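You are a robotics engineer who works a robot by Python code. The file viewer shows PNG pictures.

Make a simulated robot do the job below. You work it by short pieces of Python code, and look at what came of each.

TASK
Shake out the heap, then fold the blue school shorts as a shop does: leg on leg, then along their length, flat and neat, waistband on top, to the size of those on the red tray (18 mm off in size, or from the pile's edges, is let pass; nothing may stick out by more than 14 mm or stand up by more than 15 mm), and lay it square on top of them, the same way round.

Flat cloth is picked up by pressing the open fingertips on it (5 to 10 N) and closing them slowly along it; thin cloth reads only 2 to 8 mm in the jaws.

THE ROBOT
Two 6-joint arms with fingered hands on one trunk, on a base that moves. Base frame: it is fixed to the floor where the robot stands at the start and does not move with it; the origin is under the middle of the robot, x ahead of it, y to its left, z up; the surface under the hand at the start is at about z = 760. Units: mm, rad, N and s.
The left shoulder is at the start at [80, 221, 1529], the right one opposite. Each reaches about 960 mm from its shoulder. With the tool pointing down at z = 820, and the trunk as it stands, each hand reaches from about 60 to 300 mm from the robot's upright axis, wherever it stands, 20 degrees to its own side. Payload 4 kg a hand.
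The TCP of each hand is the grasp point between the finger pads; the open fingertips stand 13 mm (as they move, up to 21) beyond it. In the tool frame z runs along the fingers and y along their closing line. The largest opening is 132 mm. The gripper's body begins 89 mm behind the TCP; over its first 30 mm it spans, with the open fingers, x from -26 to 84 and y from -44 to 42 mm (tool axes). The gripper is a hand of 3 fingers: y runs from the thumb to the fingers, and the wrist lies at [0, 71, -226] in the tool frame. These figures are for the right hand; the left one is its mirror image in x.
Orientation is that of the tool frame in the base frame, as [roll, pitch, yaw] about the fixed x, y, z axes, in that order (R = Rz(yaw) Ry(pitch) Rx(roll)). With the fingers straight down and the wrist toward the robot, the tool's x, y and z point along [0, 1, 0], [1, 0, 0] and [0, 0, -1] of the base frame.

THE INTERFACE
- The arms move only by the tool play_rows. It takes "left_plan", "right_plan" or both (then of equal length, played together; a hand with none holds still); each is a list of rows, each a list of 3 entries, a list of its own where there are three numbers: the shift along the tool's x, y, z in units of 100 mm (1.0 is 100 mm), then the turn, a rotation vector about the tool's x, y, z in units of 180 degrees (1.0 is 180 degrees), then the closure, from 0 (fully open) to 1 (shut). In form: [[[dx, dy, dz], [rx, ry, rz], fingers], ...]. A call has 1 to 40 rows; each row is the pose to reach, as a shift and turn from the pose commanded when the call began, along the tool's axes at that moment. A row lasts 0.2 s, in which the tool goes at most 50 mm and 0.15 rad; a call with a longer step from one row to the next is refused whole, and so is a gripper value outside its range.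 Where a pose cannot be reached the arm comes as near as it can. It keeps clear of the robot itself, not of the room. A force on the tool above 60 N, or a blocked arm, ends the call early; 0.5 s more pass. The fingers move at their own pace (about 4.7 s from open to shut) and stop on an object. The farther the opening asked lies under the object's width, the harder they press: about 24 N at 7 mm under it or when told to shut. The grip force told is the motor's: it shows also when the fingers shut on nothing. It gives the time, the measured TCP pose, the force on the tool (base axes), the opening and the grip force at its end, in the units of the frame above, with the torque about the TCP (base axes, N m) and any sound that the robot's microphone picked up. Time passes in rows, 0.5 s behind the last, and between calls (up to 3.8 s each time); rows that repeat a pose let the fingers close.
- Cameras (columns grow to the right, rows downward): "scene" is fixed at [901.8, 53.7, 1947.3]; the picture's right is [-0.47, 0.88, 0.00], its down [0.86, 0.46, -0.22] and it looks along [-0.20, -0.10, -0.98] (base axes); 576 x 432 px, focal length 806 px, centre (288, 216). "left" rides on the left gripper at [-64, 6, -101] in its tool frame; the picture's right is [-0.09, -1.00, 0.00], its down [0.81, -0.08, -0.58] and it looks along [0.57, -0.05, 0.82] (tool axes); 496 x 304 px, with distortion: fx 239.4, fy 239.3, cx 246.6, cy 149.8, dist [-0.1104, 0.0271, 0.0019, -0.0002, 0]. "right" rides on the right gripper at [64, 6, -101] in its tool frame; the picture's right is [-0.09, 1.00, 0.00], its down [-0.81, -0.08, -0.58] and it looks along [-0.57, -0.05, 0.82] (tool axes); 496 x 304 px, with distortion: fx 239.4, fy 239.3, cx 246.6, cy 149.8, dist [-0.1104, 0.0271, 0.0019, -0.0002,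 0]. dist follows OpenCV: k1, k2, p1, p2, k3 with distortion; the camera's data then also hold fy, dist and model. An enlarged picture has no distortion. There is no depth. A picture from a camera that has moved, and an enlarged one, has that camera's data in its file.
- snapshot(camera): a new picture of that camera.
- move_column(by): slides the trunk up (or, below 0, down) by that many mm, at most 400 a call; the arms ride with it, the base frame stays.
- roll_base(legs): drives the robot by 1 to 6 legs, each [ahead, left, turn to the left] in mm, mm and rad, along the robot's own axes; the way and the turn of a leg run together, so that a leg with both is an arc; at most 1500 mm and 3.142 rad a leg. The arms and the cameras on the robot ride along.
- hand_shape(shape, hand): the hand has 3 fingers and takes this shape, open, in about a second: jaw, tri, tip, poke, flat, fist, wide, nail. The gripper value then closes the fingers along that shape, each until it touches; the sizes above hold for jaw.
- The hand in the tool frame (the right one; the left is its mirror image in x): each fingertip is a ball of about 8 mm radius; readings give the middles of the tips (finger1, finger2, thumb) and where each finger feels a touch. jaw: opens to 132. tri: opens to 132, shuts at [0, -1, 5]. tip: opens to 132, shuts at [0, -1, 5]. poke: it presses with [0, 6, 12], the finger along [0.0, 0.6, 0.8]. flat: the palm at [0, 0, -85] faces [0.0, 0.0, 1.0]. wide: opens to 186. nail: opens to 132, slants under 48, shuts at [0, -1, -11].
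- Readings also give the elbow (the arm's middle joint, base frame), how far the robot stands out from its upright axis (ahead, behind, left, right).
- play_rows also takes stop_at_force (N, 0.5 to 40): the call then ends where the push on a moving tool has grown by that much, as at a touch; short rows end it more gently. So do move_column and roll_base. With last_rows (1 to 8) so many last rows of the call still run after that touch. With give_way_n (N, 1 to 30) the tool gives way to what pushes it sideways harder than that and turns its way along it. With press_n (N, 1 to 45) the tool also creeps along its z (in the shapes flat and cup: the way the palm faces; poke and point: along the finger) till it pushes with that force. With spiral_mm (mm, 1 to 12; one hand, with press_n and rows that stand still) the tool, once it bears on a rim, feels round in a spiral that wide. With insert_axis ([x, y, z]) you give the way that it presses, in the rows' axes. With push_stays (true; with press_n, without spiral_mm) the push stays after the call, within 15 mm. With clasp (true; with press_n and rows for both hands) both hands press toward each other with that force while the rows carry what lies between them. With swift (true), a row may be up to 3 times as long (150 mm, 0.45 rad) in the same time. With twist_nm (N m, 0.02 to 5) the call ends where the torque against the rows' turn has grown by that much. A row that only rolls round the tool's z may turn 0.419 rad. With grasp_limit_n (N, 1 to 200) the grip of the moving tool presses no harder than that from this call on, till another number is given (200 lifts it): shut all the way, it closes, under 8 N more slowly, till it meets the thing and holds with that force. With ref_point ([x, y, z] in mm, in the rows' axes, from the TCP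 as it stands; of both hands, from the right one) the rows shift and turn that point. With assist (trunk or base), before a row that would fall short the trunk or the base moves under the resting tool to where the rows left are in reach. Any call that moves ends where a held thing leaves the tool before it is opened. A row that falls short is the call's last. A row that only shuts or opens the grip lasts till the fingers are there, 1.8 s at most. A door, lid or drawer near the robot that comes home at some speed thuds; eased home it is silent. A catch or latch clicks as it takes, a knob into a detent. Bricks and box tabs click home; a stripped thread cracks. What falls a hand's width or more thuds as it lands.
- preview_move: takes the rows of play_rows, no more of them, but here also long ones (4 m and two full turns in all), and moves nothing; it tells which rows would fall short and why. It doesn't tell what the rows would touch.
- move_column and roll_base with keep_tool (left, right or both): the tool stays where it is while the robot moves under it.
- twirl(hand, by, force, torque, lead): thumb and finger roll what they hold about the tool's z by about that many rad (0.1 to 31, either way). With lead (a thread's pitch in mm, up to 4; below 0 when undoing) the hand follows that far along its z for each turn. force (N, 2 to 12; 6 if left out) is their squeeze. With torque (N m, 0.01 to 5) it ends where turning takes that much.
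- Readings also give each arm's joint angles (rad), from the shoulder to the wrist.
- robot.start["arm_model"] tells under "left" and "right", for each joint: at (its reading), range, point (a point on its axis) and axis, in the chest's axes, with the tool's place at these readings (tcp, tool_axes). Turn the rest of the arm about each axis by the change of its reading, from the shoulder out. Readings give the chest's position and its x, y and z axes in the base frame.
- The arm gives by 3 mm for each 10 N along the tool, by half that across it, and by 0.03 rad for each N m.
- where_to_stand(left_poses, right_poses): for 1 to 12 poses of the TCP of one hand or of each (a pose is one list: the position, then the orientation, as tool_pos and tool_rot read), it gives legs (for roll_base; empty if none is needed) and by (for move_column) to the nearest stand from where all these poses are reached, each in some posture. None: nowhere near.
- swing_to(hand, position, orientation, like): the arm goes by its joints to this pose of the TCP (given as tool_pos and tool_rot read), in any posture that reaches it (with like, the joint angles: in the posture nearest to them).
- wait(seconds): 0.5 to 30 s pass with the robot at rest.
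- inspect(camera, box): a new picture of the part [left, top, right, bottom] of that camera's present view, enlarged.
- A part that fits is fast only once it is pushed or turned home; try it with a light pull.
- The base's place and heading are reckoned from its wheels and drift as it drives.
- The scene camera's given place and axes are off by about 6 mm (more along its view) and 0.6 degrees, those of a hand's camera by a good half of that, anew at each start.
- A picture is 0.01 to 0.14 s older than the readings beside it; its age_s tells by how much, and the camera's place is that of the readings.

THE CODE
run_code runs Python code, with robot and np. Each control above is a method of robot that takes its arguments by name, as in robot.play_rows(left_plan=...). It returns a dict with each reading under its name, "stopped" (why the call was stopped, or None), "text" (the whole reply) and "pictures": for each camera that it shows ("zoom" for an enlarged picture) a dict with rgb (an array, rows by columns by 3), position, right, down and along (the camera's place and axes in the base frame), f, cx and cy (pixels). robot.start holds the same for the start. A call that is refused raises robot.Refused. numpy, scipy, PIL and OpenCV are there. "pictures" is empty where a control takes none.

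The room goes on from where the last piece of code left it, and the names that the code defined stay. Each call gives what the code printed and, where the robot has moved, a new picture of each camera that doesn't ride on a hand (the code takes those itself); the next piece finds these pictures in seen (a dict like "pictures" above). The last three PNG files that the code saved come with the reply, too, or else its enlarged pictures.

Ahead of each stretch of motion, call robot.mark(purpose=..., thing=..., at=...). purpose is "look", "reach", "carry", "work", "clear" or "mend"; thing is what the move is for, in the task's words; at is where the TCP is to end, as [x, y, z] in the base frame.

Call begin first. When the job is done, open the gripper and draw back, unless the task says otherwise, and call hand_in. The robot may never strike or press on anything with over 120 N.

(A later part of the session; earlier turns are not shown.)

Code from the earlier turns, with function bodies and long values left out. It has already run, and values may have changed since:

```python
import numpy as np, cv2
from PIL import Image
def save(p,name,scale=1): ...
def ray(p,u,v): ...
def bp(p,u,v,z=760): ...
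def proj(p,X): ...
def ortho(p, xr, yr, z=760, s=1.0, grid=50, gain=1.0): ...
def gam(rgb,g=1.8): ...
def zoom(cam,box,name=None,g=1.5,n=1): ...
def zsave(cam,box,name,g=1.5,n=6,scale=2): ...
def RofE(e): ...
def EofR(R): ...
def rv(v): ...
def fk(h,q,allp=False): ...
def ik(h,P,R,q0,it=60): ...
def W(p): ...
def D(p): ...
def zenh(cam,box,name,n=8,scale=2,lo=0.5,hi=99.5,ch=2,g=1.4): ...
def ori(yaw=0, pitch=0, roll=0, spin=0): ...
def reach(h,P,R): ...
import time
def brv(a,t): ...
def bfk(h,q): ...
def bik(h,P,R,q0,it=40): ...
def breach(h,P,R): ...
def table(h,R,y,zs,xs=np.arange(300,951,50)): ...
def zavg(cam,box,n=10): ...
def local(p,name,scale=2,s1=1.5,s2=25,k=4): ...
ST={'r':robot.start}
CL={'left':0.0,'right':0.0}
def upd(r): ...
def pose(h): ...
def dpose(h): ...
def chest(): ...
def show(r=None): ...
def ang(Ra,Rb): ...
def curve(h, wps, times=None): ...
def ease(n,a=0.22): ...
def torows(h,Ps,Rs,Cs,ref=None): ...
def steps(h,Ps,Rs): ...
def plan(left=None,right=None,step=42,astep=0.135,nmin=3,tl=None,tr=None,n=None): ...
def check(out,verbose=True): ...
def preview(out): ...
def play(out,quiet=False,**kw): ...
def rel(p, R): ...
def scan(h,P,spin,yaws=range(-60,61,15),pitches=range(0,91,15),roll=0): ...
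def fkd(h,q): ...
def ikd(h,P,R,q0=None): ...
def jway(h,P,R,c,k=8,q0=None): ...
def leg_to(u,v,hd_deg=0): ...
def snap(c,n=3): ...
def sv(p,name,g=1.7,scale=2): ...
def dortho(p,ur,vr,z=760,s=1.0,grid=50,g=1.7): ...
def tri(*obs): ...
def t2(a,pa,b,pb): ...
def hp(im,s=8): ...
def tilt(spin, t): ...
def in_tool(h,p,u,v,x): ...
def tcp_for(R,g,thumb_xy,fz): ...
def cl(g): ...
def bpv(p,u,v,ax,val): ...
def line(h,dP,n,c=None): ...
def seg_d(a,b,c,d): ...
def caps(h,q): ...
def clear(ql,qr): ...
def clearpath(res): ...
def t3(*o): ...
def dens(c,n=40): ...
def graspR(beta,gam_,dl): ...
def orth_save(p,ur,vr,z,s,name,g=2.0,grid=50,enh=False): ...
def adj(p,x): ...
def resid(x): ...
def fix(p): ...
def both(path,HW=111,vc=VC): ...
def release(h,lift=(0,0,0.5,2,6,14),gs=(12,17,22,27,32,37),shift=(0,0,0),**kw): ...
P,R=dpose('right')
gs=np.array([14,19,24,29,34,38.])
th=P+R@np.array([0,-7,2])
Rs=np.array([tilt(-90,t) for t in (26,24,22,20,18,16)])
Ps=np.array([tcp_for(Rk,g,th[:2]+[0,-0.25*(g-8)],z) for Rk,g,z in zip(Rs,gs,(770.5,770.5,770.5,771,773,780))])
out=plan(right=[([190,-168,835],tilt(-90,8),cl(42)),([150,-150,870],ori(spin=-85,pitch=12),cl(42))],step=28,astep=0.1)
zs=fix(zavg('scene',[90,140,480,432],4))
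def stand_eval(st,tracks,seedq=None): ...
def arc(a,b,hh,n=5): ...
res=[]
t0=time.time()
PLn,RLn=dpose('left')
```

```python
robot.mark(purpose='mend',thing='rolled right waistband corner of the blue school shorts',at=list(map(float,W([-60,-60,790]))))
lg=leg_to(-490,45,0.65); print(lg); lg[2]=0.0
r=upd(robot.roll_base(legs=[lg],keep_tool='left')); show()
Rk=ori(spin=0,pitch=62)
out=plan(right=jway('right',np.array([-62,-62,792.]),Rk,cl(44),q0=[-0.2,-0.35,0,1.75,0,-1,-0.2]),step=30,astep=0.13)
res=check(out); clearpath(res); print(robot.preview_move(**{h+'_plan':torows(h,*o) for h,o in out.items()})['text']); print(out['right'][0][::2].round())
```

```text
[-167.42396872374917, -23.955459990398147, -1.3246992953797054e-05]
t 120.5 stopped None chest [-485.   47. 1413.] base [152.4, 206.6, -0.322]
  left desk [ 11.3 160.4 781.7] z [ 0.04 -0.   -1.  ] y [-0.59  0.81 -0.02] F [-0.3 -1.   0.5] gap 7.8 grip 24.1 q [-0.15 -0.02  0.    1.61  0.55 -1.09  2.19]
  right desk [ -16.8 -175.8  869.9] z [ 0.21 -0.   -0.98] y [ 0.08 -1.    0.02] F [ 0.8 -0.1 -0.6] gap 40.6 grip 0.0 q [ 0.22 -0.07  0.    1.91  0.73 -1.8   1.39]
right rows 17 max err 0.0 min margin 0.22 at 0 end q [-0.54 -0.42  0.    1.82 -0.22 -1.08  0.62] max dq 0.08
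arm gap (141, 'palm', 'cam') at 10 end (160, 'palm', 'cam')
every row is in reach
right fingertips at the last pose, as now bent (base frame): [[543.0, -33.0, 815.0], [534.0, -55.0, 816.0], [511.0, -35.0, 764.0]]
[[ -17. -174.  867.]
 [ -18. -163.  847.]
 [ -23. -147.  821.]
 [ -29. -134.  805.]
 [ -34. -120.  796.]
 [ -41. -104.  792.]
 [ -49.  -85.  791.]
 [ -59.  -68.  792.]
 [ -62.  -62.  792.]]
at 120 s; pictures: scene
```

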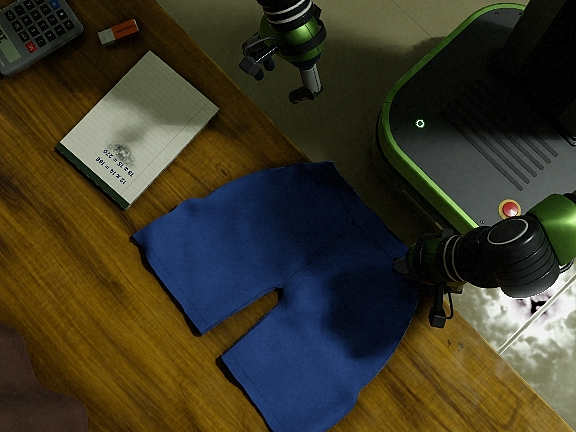

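```python
r=play(out)
Rh=snap('right',3); sv(Rh,'r.png',2.0)
zr=zavg('right',[150,20,350,160],5); sv(zr,'zr.png',2.2)
zb=fix(zavg('scene',[270,130,390,220],6)); sv(zb,'b.png',2.3)
```

```text
t 124.3 stopped None chest [-486.   47. 1413.] base [152.4, 206.6, -0.322]
  left desk [ 11.  160.3 781.8] z [ 0.04 -0.   -1.  ] y [-0.59  0.81 -0.03] F [ 0.2 -0.9  0.4] gap 7.8 grip 23.9 q [-0.15 -0.02  0.    1.61  0.55 -1.09  2.19]
  right desk [-62.2 -61.7 791.7] z [ 0.88 -0.   -0.47] y [ 0.47 -0.    0.88] F [ 0.   3.3 -2. ] gap 42.1 grip 0.0 q [-0.55 -0.43  0.    1.83 -0.23 -1.08  0.64]
   right joints allow a turn about the tool's z of [2.094, -3.665]
at 124 s; pictures: scene, r.png, zr.png, b.png
```

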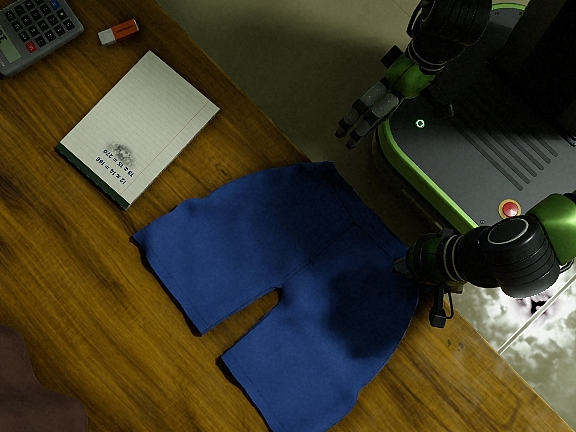

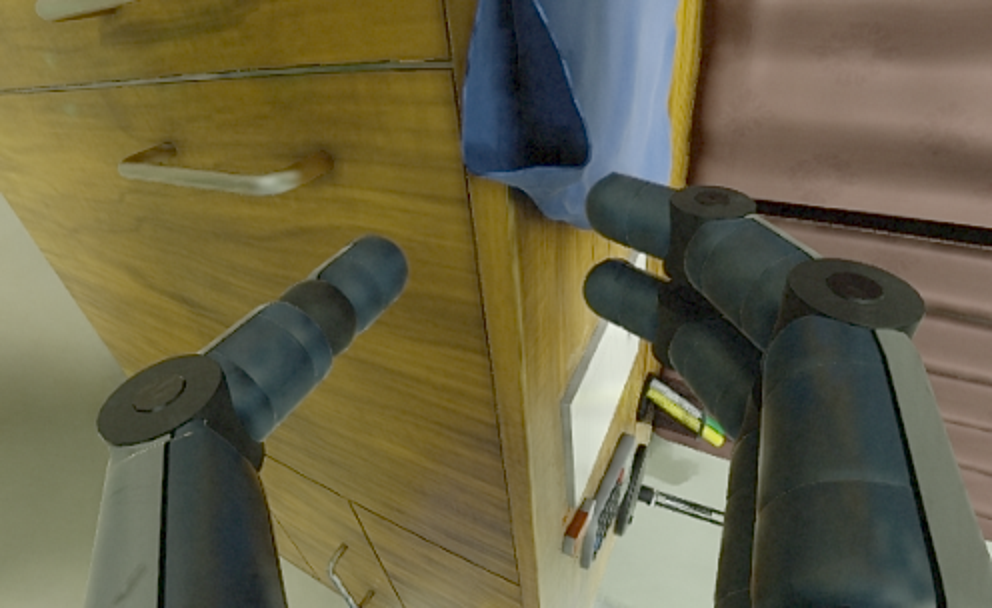

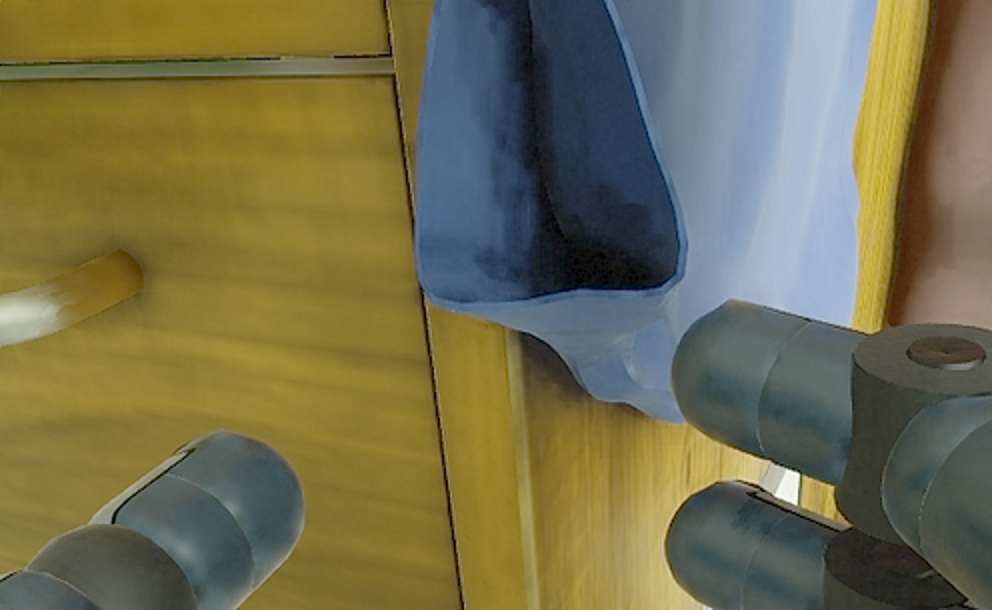

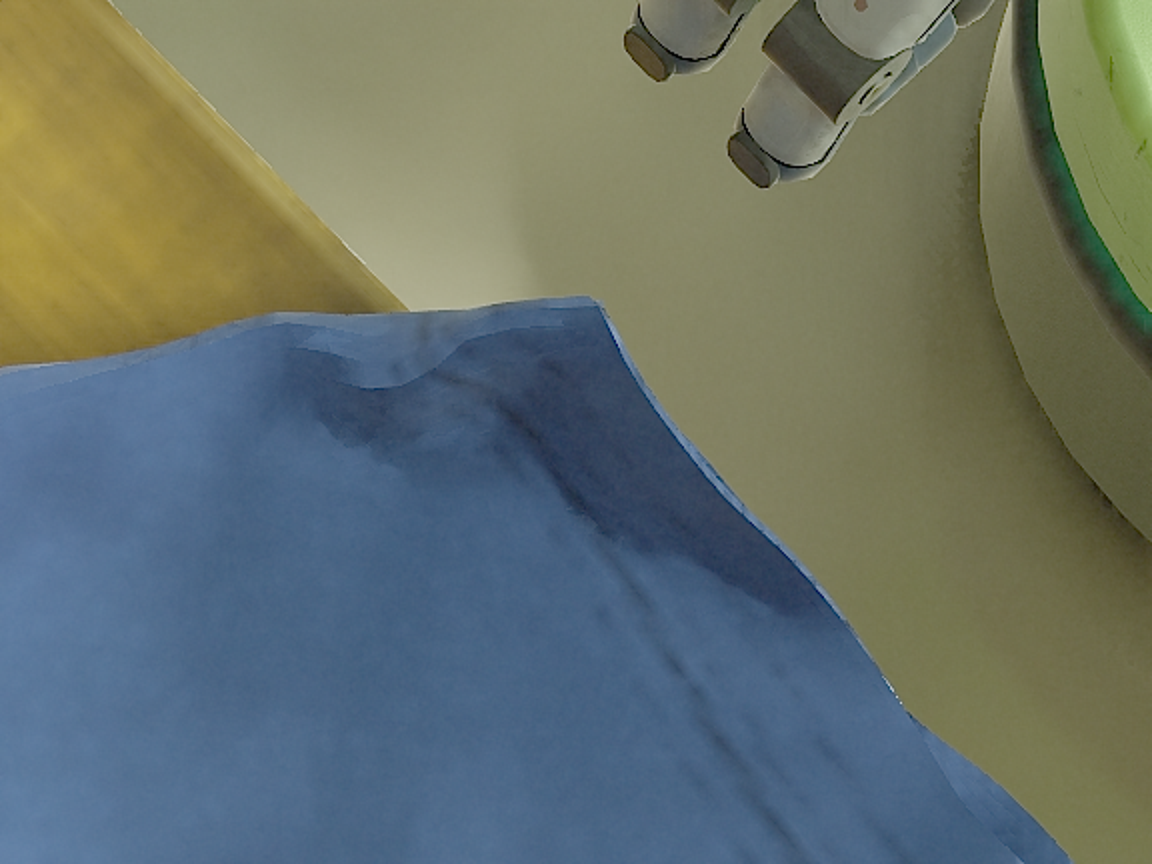

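```python
P,R=dpose('right'); tips=[P+R@np.array(t) for t in ST['r']['right_fingertips']]; print(np.round(tips,1),proj(zb,[W(t) for t in tips])[0]*2)
print('A',t3((zb,(600,302)),(zr,(678,283))))
for u0 in (-14,-8,-2):
    print(u0,[bpv(zr,u/2,v/2,0,u0).tolist() for u,v in [(678,283),(560,293),(480,305),(428,297),(416,240),(432,0),(608,0)]])
print('desk edge',bpv(zr,520/2,400/2,2,761),bpv(zr,530/2,600/2,2,761))
print([bpv(Rh,u/2,v/2,0,-8).tolist() for u,v in [(478,0),(510,0),(538,0)]])
```

```text
[[-43.2 -50.  815.4]
 [-44.5 -73.9 815.2]
 [-73.1 -61.5 762.9]] [[802.15308582 135.30259282]
 [700.91182755  20.9879251 ]
 [865.1991832   63.23487885]]
A (array([ -5.8, -53. , 797.4]), [2.1, 2.1])
-14 [[-14.0, -47.7, 799.8], [-14.0, -50.8, 781.2], [-14.0, -54.0, 766.9], [-14.0, -53.5, 757.2], [-14.0, -44.2, 756.3], [-14.0, -10.9, 764.0], [-14.0, -11.9, 789.8]]
-8 [[-8.0, -50.0, 797.9], [-8.0, -53.2, 778.4], [-8.0, -56.5, 763.5], [-8.0, -56.0, 753.3], [-8.0, -46.3, 752.4], [-8.0, -11.5, 760.4], [-8.0, -12.5, 787.4]]
-2 [[-2.0, -52.2, 795.9], [-2.0, -55.6, 775.5], [-2.0, -59.1, 760.0], [-2.0, -58.6, 749.4], [-2.0, -48.4, 748.4], [-2.0, -12.1, 756.8], [-2.0, -13.2, 785.0]]
desk edge [  8.3 -82.  761. ] [   5.8 -129.5  761. ]
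[[-8.0, -2.0, 764.1], [-8.0, -2.7, 774.6], [-8.0, -3.2, 783.3]]
at 124 s; pictures: none, as the robot has not moved
```

```python
def tcp_thumb(R,g,X): return np.array(X,float)-R@np.array([0,-(g/2+8.6),4.2])
RW=ori(spin=-95,pitch=62); X0=np.array([2,-41,772.5])
Pw=tcp_thumb(RW,28,X0); print(Pw,[ (Pw+RW@np.array([x,14+8,5])).round(1) for x in (-12,12)])
out=plan(right=[(Pw+[-42,0,10],ori(spin=-75,pitch=62),cl(30)),(Pw+[-24,0,6],RW,cl(28)),(Pw,RW,cl(28))],tr=[0.6,0.78,1],step=14,astep=0.14)
res=check(out); clearpath(res); print(robot.preview_move(**{h+'_plan':torows(h,*o) for h,o in out.items()})['text'])
```

```text
[ -2.63310732 -63.51400018 772.73262122] [array([ -4.7, -84.4, 758.1]), array([  6.5, -86.5, 779.2])]
right rows 20 max err 0.0 min margin 0.69 at 7 end q [-0.18 -0.34  0.    1.49  1.66 -0.52  0.1 ] max dq 0.20
arm gap (129, 'th', 'th') at 19 end (129, 'th', 'th')
every row is in reach
right fingertips at the last pose, as now bent (base frame): [[576.0, -92.0, 779.0], [565.0, -85.0, 758.0], [591.0, -32.0, 774.0]]
at 124 s; pictures: scene
```

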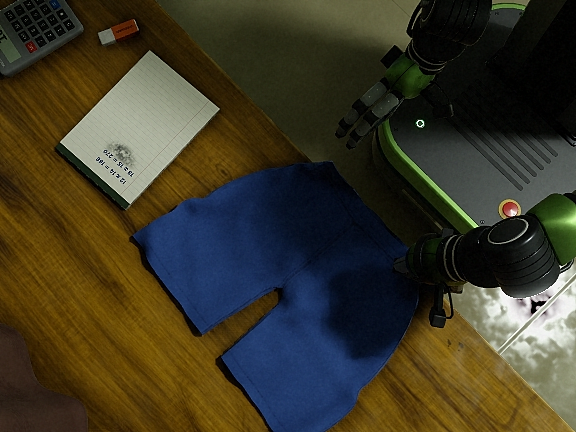

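```python
r=play(out)
Rh=snap('right',2); sv(Rh,'r.png',2.0)
zr=zavg('right',[140,60,340,220],4); sv(zr,'zr.png',2.2)
```

```text
t 128.5 stopped None chest [-486.   48. 1413.] base [152.4, 206.6, -0.322]
  left desk [ 10.9 160.4 781.9] z [ 0.04 -0.   -1.  ] y [-0.59  0.81 -0.03] F [ 0.2 -1.3  0.3] gap 7.8 grip 23.8 q [-0.15 -0.02  0.    1.61  0.55 -1.09  2.19]
  right desk [ -3.4 -63.7 773.3] z [ 0.88  0.   -0.47] y [-0.04 -1.   -0.07] F [-0.7  2.  -1.7] gap 28.9 grip 0.2 q [-0.18 -0.35  0.    1.5   1.66 -0.52  0.09]
   right_touch [None, [-7.5, 22.4, 15.1], None]
   right joints allow a turn about the tool's z of [0.698, -5.061]
at 129 s; pictures: scene, r.png, zr.png
```

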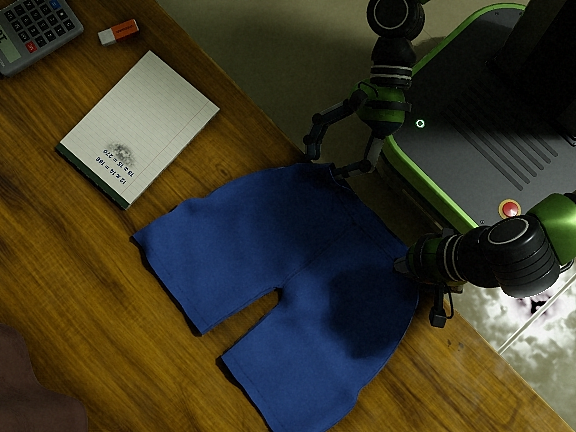

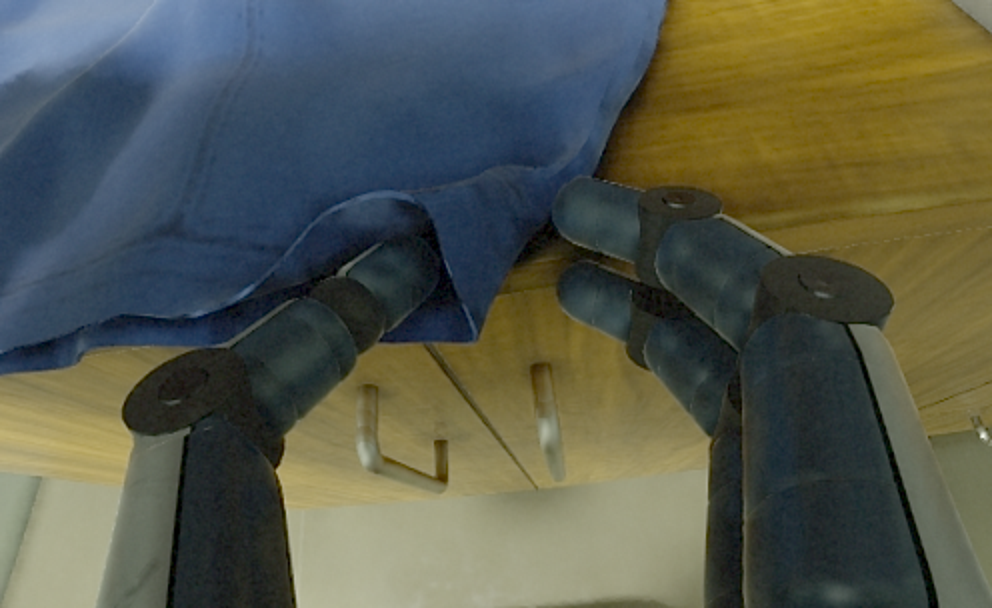

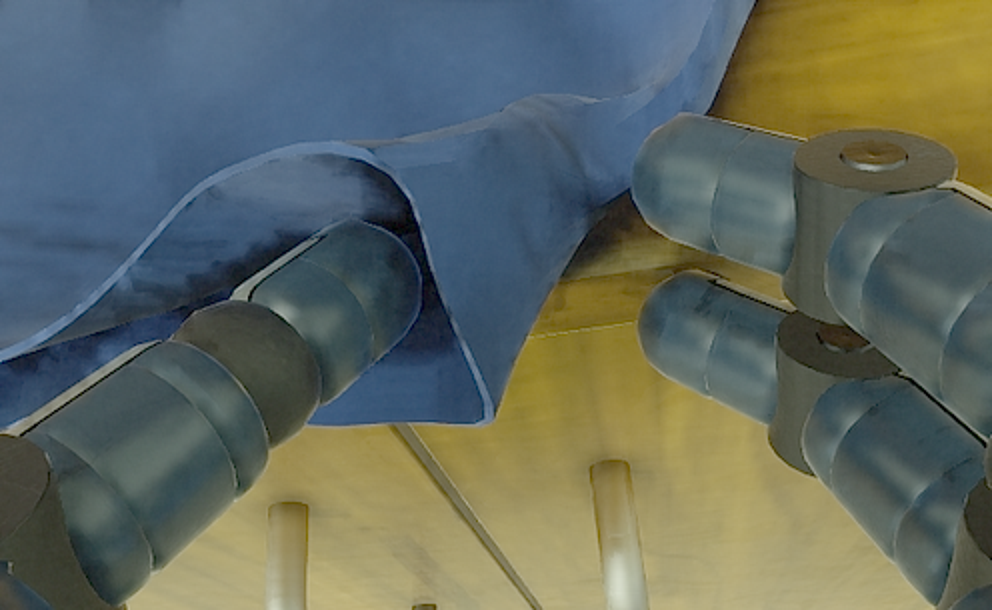

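```python
RW2=ori(spin=-70,pitch=66); X1=np.array([11,-44,772.5]); Pw2=tcp_thumb(RW2,36,X1); print(Pw2,[ (Pw2+RW2@np.array([x,18+8,5])).round(1) for x in (-12,12)])
Pm=tcp_thumb(RW2,34,[1,-41,773.5])
out=plan(right=[(Pm,RW2,cl(34)),(Pw2,RW2,cl(36))],tr=[0.6,1],step=6,astep=0.14); check(out); play(out,quiet=True)
z1=zavg('right',[140,60,340,220],2); sv(z1,'z1.png',2.2)
r=play({'right':line('right',[0,-52,0],13)},stop_at_force=3.5)
Rh=snap('right',2); sv(Rh,'r.png',2.0)
zs=fix(zavg('scene',[90,110,480,402],4)); Image.fromarray(dortho(zs,(-60,420),(-240,320),765,1.8,50,2.0)).save('o.png')
```

```text
[ 10.8634916  -68.99582371 782.51948913] [array([ 14.5, -97.5, 778.3]), array([ 23.6, -89.3, 798.9])]
right rows 7 max err 0.0 min margin 0.80 at 2 end q [-0.16 -0.32  0.    1.56  1.1  -0.59  0.23] max dq 0.17
t 133.9 stopped stopped in row 13 (right hand): the force on the tool changed by as much as was asked; the commanded pose now lies on the row's line, as far along as the tool got chest [-486.   48. 1413.] base [152.4, 206.6, -0.322]
  left desk [ 10.9 159.  782.4] z [ 0.04 -0.   -1.  ] y [-0.59  0.81 -0.03] F [ 0.5 -4.1  0.4] gap 7.8 grip 24.0 q [-0.15 -0.02  0.    1.61  0.55 -1.09  2.2 ]
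  right desk [  11.6 -114.1  782.8] z [ 0.91 -0.   -0.41] y [ 0.14 -0.94  0.31] F [-0.5  6.1 -3.1] gap 36.3 grip 0.0 q [ 0.04 -0.34  0.    1.57  1.14 -0.76  0.1 ]
   right joints allow a turn about the tool's z of [1.396, -4.363]
   stopped in row 13 (right hand) the force on the tool changed by as much as was asked; the commanded pose now lies on the row's line, as far along as the tool got
at 134 s; pictures: scene, z1.png, r.png, o.png
```

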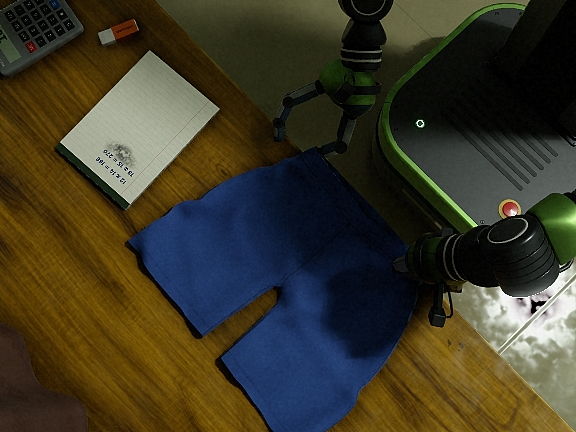

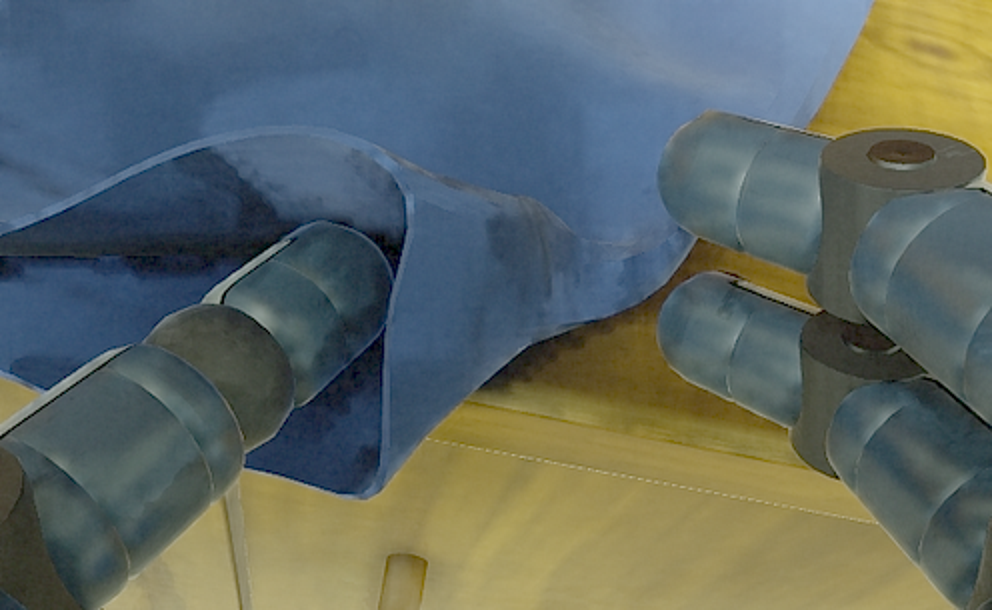

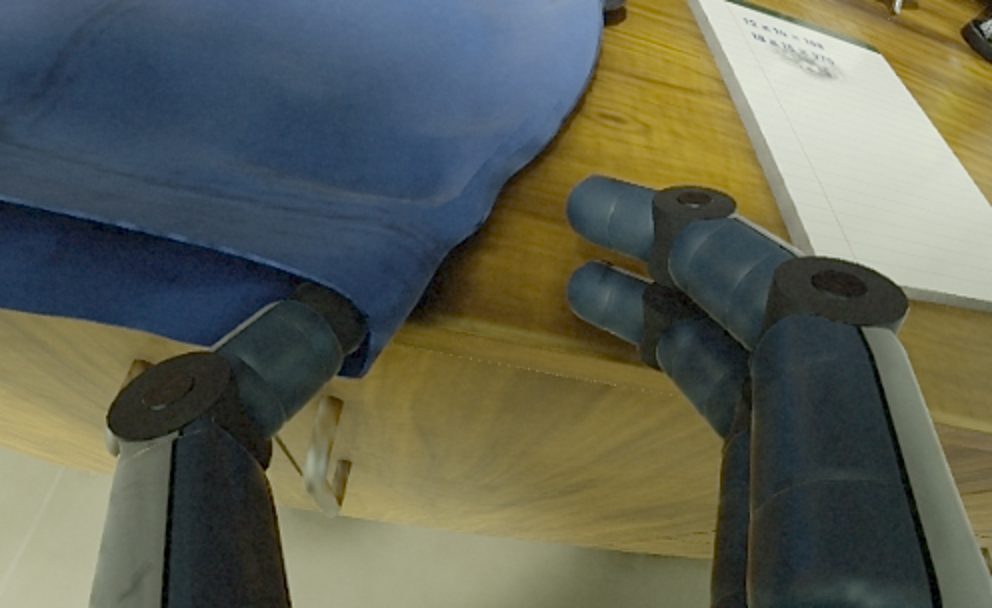

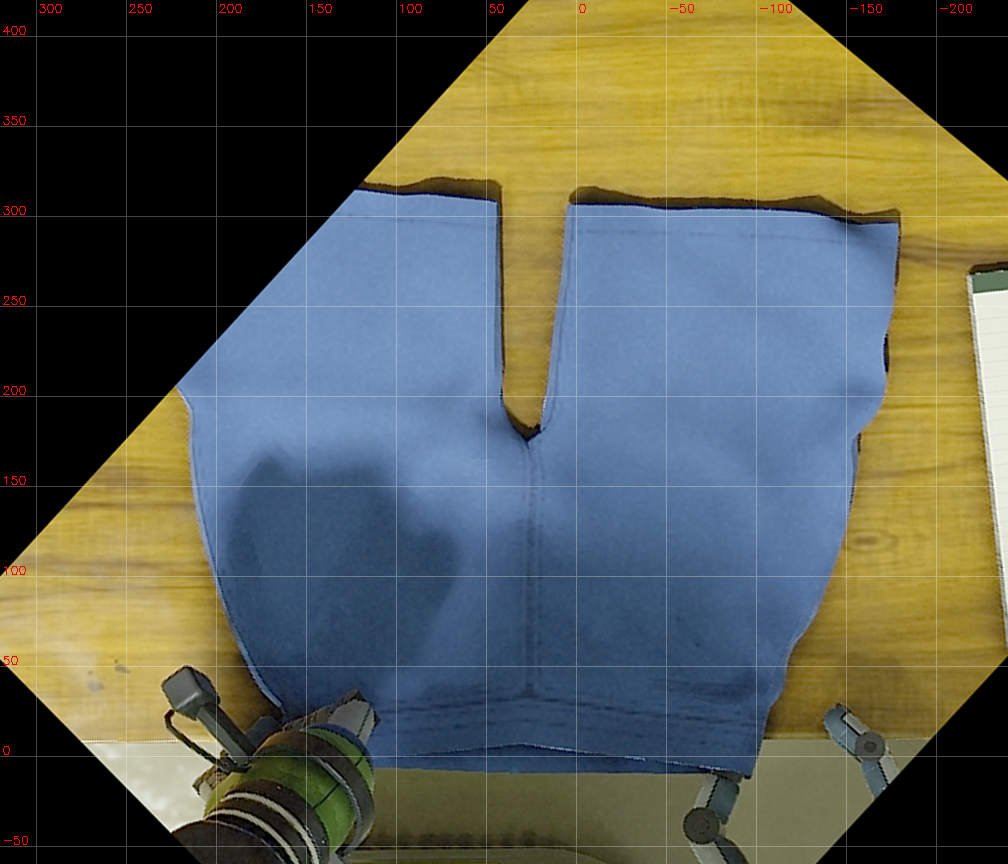

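```python
robot.mark(purpose='clear',thing='right waistband corner of the blue school shorts',at=list(map(float,W([-35,-100,800]))))
P,R=dpose('right'); c=CL['right']
out=plan(right=[(P+[-2,7,0],R,c),(P+[-24,14,5],R,c),(P+[-42,14,14],R,c)],step=9,astep=0.1); check(out); r=play(out)
Rh=snap('right',2); sv(Rh,'r.png',2.0)
Lh=snap('left',4); sv(Lh,'l.png',2.2)
zs=fix(zavg('scene',[90,110,480,402],4)); Image.fromarray(dortho(zs,(-60,420),(-240,320),765,1.8,50,2.0)).save('o.png')
# base footprint from the scene picture
sc=fix(snap('scene',1))
for uv in [(381,150),(385,105),(400,172),(470,232),(440,45),(485,6)]:
    print(uv,[ (D(bp(sc,*uv,z))-D(ST['r']['chest position']))[:2].round() for z in (200,300)])
```

```text
right rows 9 max err 0.0 min margin 0.70 at 8 end q [-0.03 -0.45  0.    1.69  1.12 -0.7   0.15] max dq 0.02
t 136.1 stopped None chest [-486.   47. 1413.] base [152.4, 206.6, -0.322]
  left desk [ 11.  159.7 781.7] z [ 0.04 -0.   -1.  ] y [-0.59  0.81 -0.03] F [-0.1 -1.1  0.5] gap 7.8 grip 24.5 q [-0.15 -0.02  0.    1.61  0.55 -1.09  2.19]
  right desk [ -30.6 -100.9  796. ] z [ 0.91 -0.   -0.41] y [ 0.13 -0.94  0.31] F [-0.4  3.9 -2.2] gap 36.3 grip 0.1 q [-0.02 -0.46  0.    1.69  1.13 -0.7   0.14]
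   right joints allow a turn about the tool's z of [1.222, -4.538]
(381, 150) [array([ 241., -158.]), array([ 270., -143.])]
(385, 105) [array([ 160., -229.]), array([ 193., -210.])]
(400, 172) [array([245., -92.]), array([274., -80.])]
(470, 232) [array([228., 111.]), array([258., 111.])]
(440, 45) [array([ -37., -248.]), array([   8., -228.])]
(485, 6) [array([-184., -247.]), array([-131., -226.])]
at 136 s; pictures: scene, r.png, l.png, o.png
```

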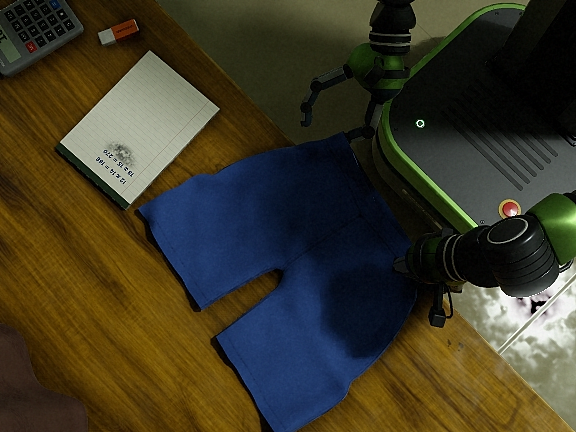

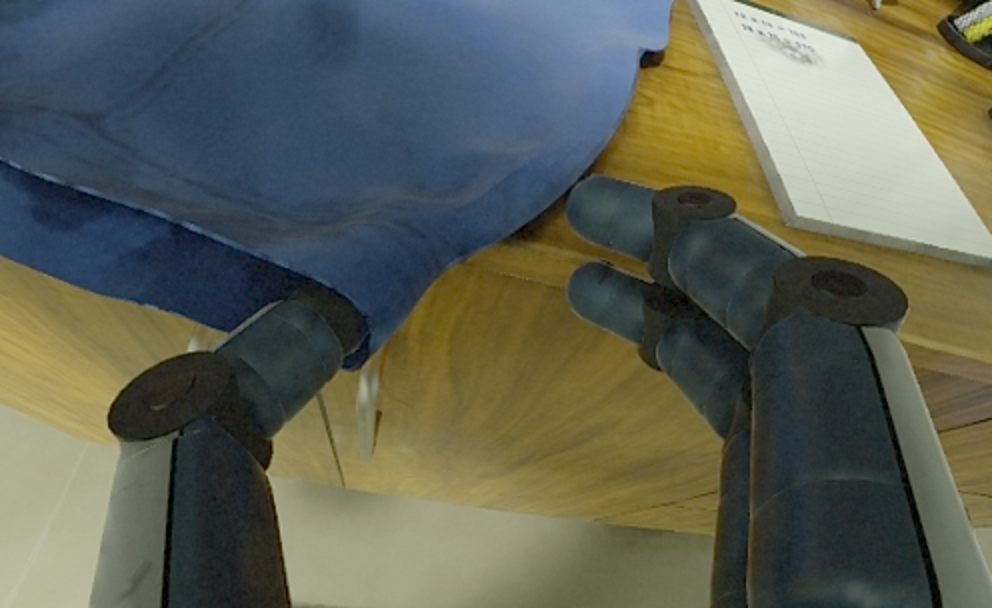

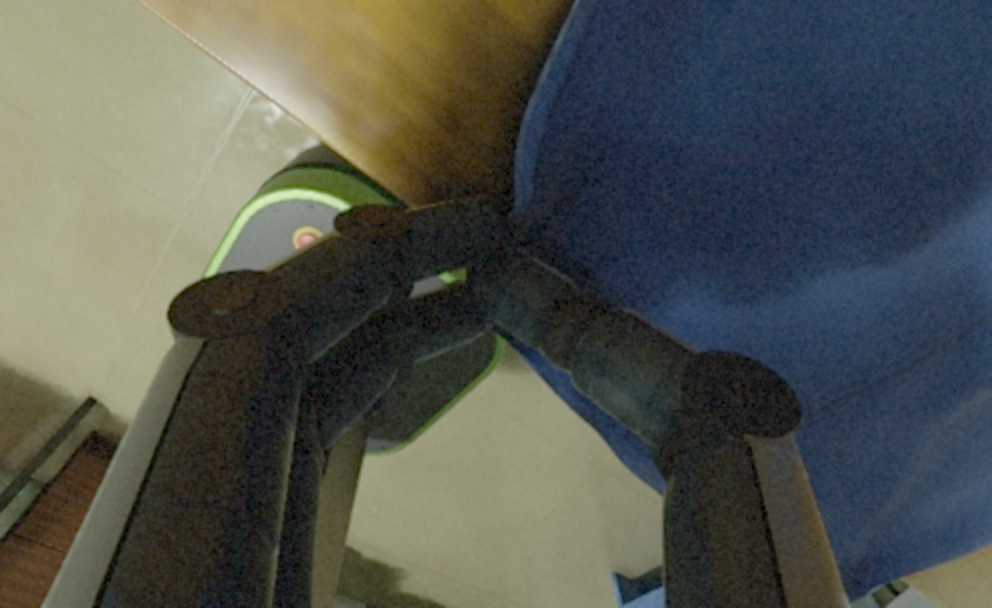

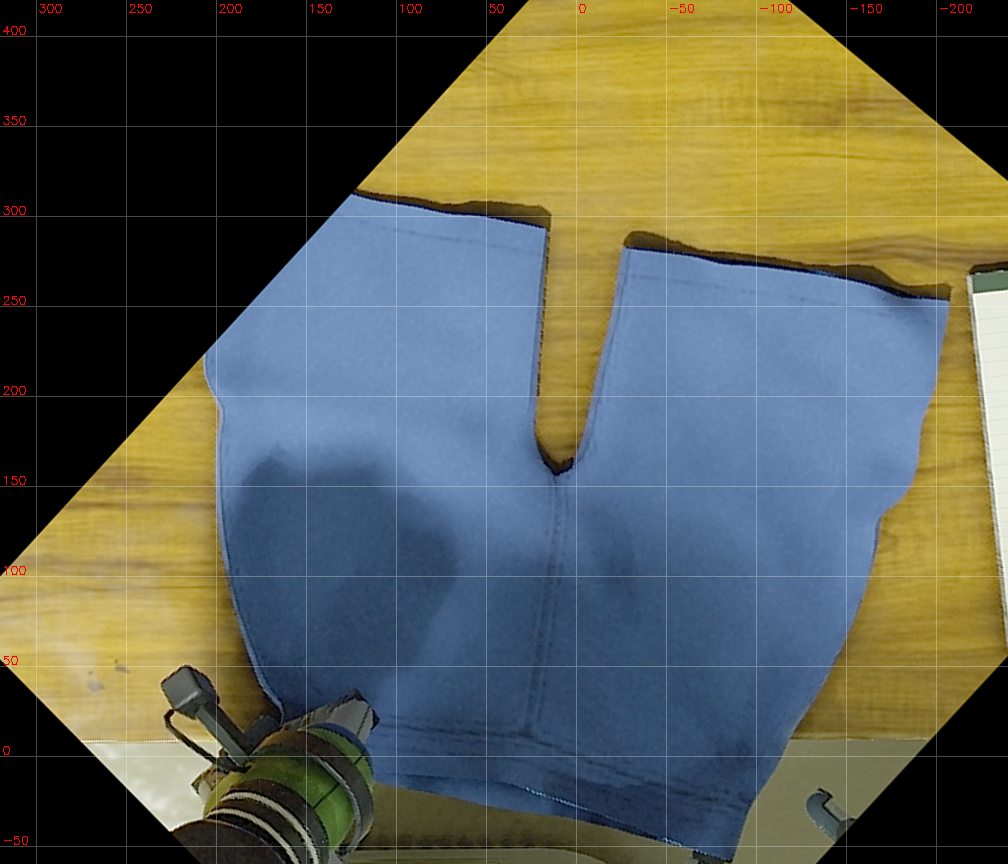

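```python
robot.mark(purpose='mend',thing='blue school shorts (turn back square)',at=list(map(float,W([11,-111,783]))))
P,R=dpose('right'); c=CL['right']
out=plan(right=[([-10,-107,788],R,c),([12,-111,782.5],R,c)],step=9,astep=0.1); check(out); r=play(out)
Rh=snap('right',2); sv(Rh,'r.png',2.0)
zs=fix(zavg('scene',[90,125,480,417],4)); Image.fromarray(dortho(zs,(-60,420),(-240,320),765,1.8,50,2.0)).save('o.png')
```

```text
right rows 7 max err 0.0 min margin 0.71 at 0 end q [ 0.03 -0.33  0.    1.56  1.13 -0.74  0.11] max dq 0.02
t 138.1 stopped None chest [-486.   47. 1413.] base [152.4, 206.6, -0.322]
  left desk [ 10.9 159.3 781.8] z [ 0.04 -0.   -1.  ] y [-0.59  0.81 -0.03] F [-0.  -2.4  0.6] gap 7.8 grip 23.3 q [-0.15 -0.02  0.    1.61  0.55 -1.09  2.2 ]
  right desk [  12.1 -110.7  782.7] z [ 0.91 -0.   -0.41] y [ 0.13 -0.94  0.31] F [-0.3  3.9 -2.8] gap 35.9 grip 0.1 q [ 0.03 -0.34  0.    1.57  1.14 -0.74  0.11]
   right joints allow a turn about the tool's z of [1.396, -4.363]
at 138 s; pictures: scene, r.png, o.png
```

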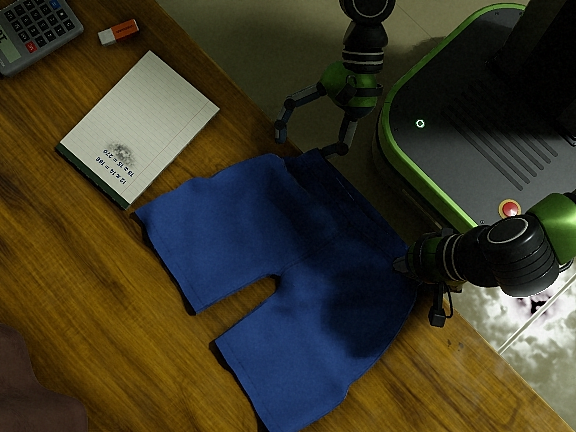

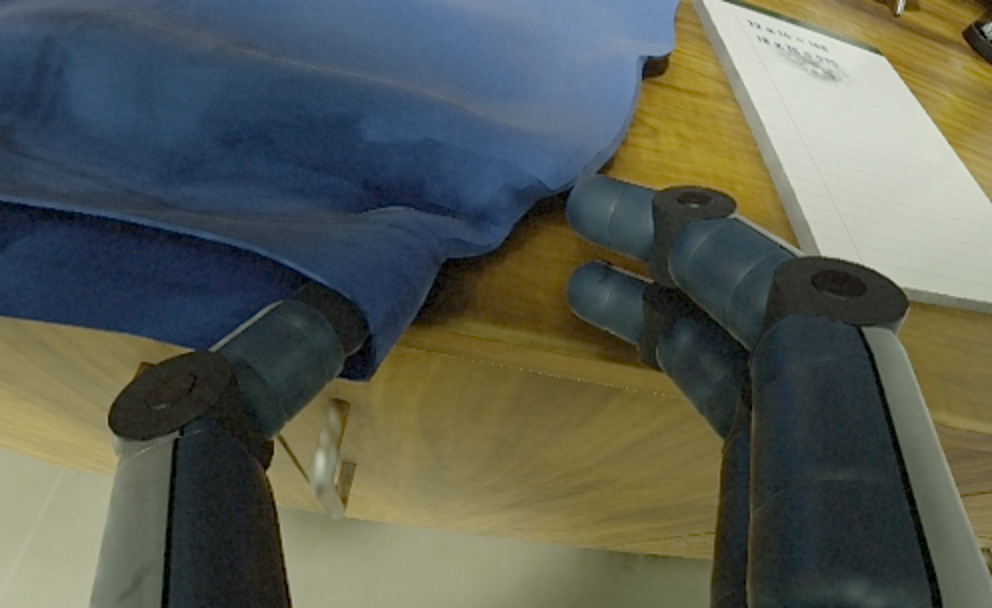

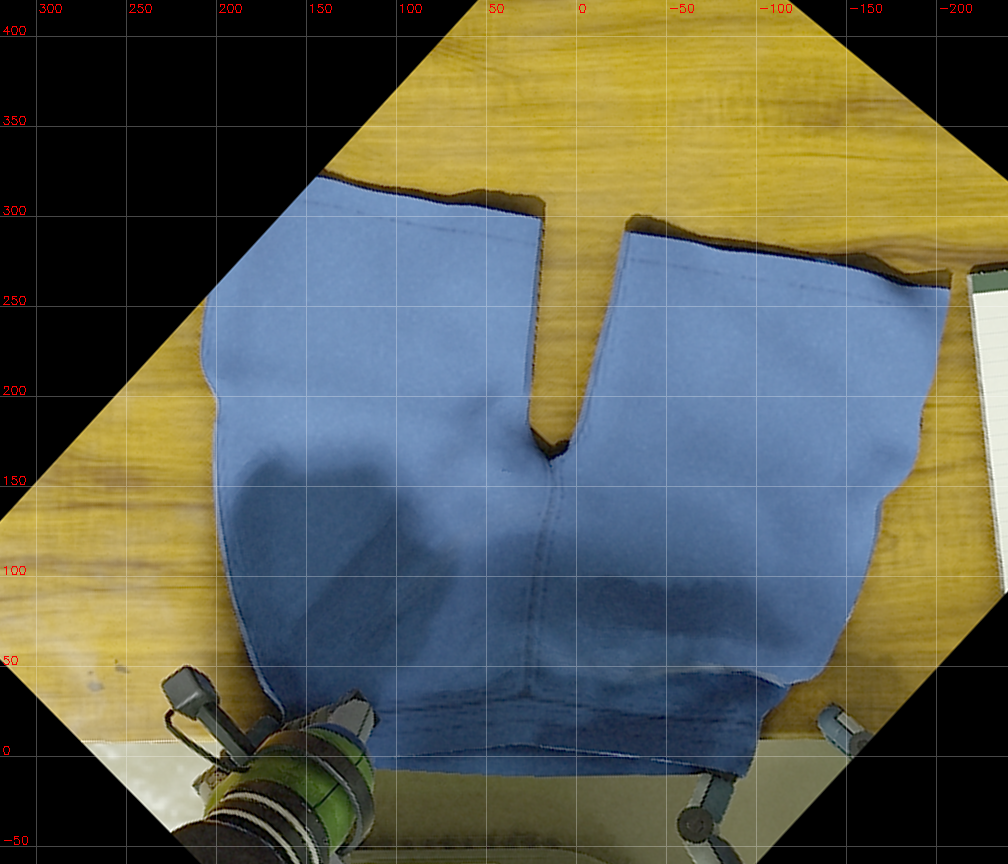

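```python
robot.mark(purpose='clear',thing='left waistband corner of the blue school shorts',at=list(map(float,W([6,166,830]))))
play({'left':release('left',shift=(-3,4,0))},quiet=True)
RWp=ori(spin=90,pitch=26,yaw=-24)@rv([np.radians(-5.5),0,0])
print([ (RWp@np.array(t)).round(1) for t in ([12,28,5],[-12,28,5],[0,-28.6,4.2])])
robot.mark(purpose='mend',thing='ridge in the blue school shorts (smooth out)',at=list(map(float,W([128,-62,778]))))
P,R=dpose('left')
out=plan(left=[(P+[0,2,34],R,cl(40)),([70,70,850],ori(spin=105,pitch=14,yaw=-12),cl(40)),([128,-62,802],RWp,cl(40))],step=32,astep=0.12)
res=check(out); clearpath(res); print(robot.preview_move(**{h+'_plan':torows(h,*o) for h,o in out.items()})['text'])
q,e,m=ikd('left',[160,-45,776],RWp,res['left'][-1]); print(e,q.round(2))
```

```text
[array([ 2.6, 29.9, -7.3]), array([22.3, 21.1,  3.2]), array([ -8.6, -26.9,  -6.2])]
left rows 16 max err 0.0 min margin 0.71 at 8 end q [-0.49  0.44  0.    1.    0.67 -1.06  1.27] max dq 0.12
arm gap (57, 'th', 'fing2') at 15 end (57, 'th', 'fing2')
every row is in reach
left fingertips at the last pose, as now bent (base frame): [[728.0, -90.0, 805.0], [712.0, -75.0, 795.0], [685.0, -122.0, 796.0]]
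0.0023119686798338947 [-0.44  0.57  0.    0.71  0.75 -0.97  1.1 ]
at 141 s; pictures: scene
```

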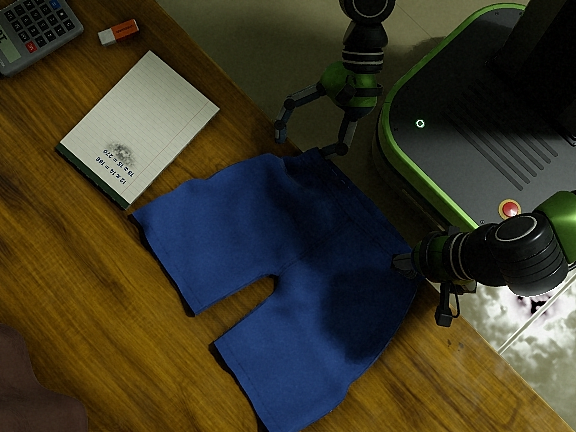

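```python
r=play(out,quiet=True)
zs=fix(zavg('scene',[90,125,480,417],3)); Image.fromarray(dortho(zs,(-60,420),(-240,320),765,1.8,50,2.0)).save('o.png')
r=play({'left':line('left',[0,0,-26],10)},stop_at_force=3.5)
Lh=snap('left',3); sv(Lh,'l.png',2.0)
```

```text
t 147.8 stopped stopped in row 10 (left hand): the force on the tool changed by as much as was asked; the commanded pose now lies on the row's line, as far along as the tool got chest [-485.   47. 1413.] base [152.4, 206.6, -0.322]
  left desk [129.1 -62.5 778.5] z [ 0.44 -0.09 -0.9 ] y [0.37 0.93 0.08] F [0.4 0.  1.7] gap 40.6 grip 0.0 q [-0.49  0.45  0.    0.92  0.7  -1.    1.22]
  right desk [  12.4 -111.3  782.6] z [ 0.91 -0.   -0.41] y [ 0.13 -0.94  0.31] F [-0.5  2.7 -2.7] gap 35.5 grip 0.1 q [ 0.03 -0.34  0.    1.57  1.14 -0.74  0.11]
   left joints allow a turn about the tool's z of [1.571, -1.047]
   stopped in row 10 (left hand) the force on the tool changed by as much as was asked; the commanded pose now lies on the row's line, as far along as the tool got
at 148 s; pictures: scene, o.png, l.png
```

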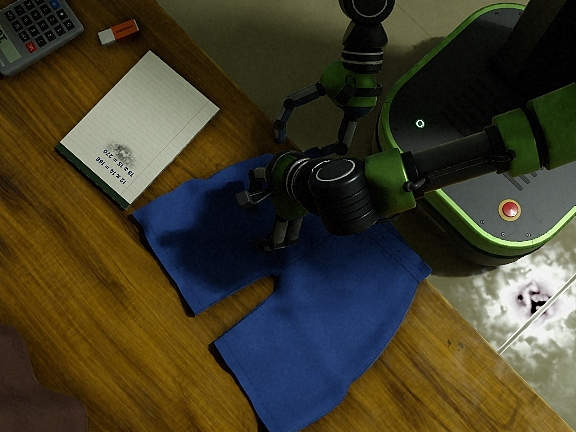

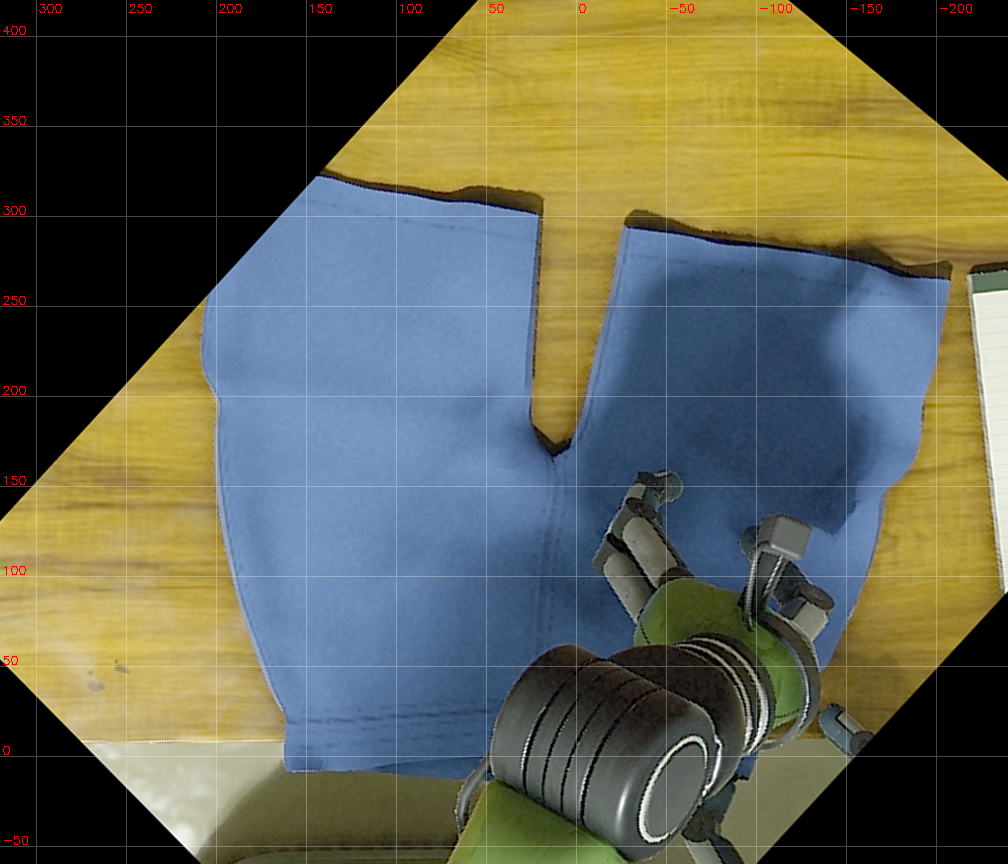

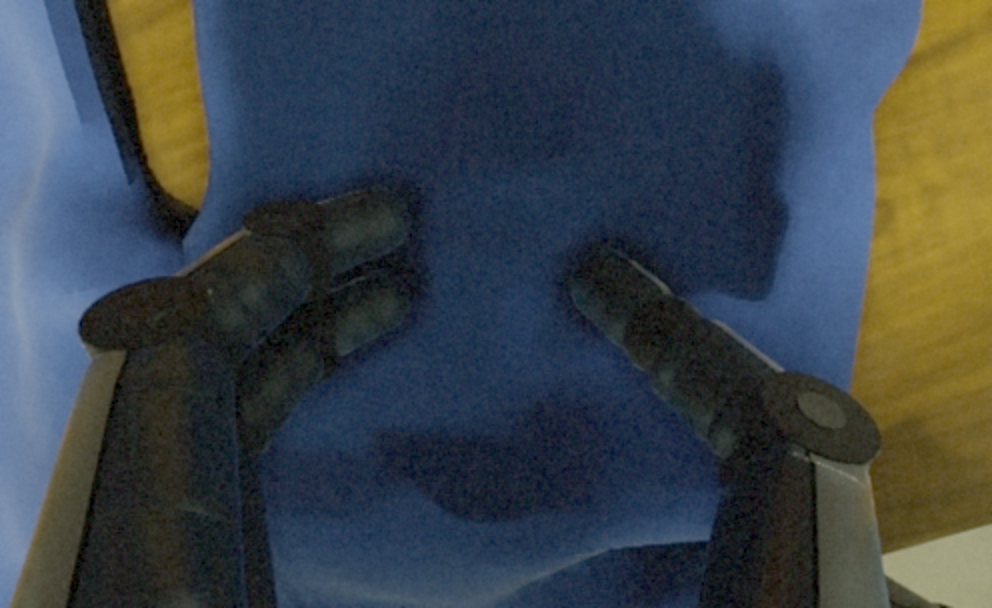

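```python
P,R=dpose('left'); n=8; s=ease(n)
Ps=P+np.outer(s,[25,13,-0.5]); Rs=np.array([rv([0,0,np.radians(5.5)*k])@R for k in s])
r=play({'left':(np.vstack([P,Ps]),np.concatenate([R[None],Rs]),np.full(n+1,CL['left']))},press_n=4)
zs=fix(zavg('scene',[90,125,480,417],3)); Image.fromarray(dortho(zs,(-60,420),(-240,320),765,1.8,50,2.0)).save('o.png')
Lh=snap('left',3); sv(Lh,'l.png',2.0); Rh=snap('right',2); sv(Rh,'r.png',2.0)
```

```text
t 150.2 stopped None chest [-485.   47. 1413.] base [152.4, 206.6, -0.322]
  left desk [152.8 -49.6 779.9] z [ 0.44 -0.05 -0.9 ] y [0.28 0.96 0.08] F [-0.3 -0.6  0.7] gap 41.0 grip 0.0 q [-0.47  0.5   0.    0.85  0.69 -0.94  1.26]
  right desk [  12.3 -111.2  782.6] z [ 0.91 -0.   -0.41] y [ 0.13 -0.94  0.31] F [-0.3  2.5 -2.7] gap 35.5 grip 0.0 q [ 0.03 -0.34  0.    1.57  1.14 -0.74  0.11]
   left joints allow a turn about the tool's z of [1.047, -0.873]
at 150 s; pictures: scene, o.png, l.png, r.png
```

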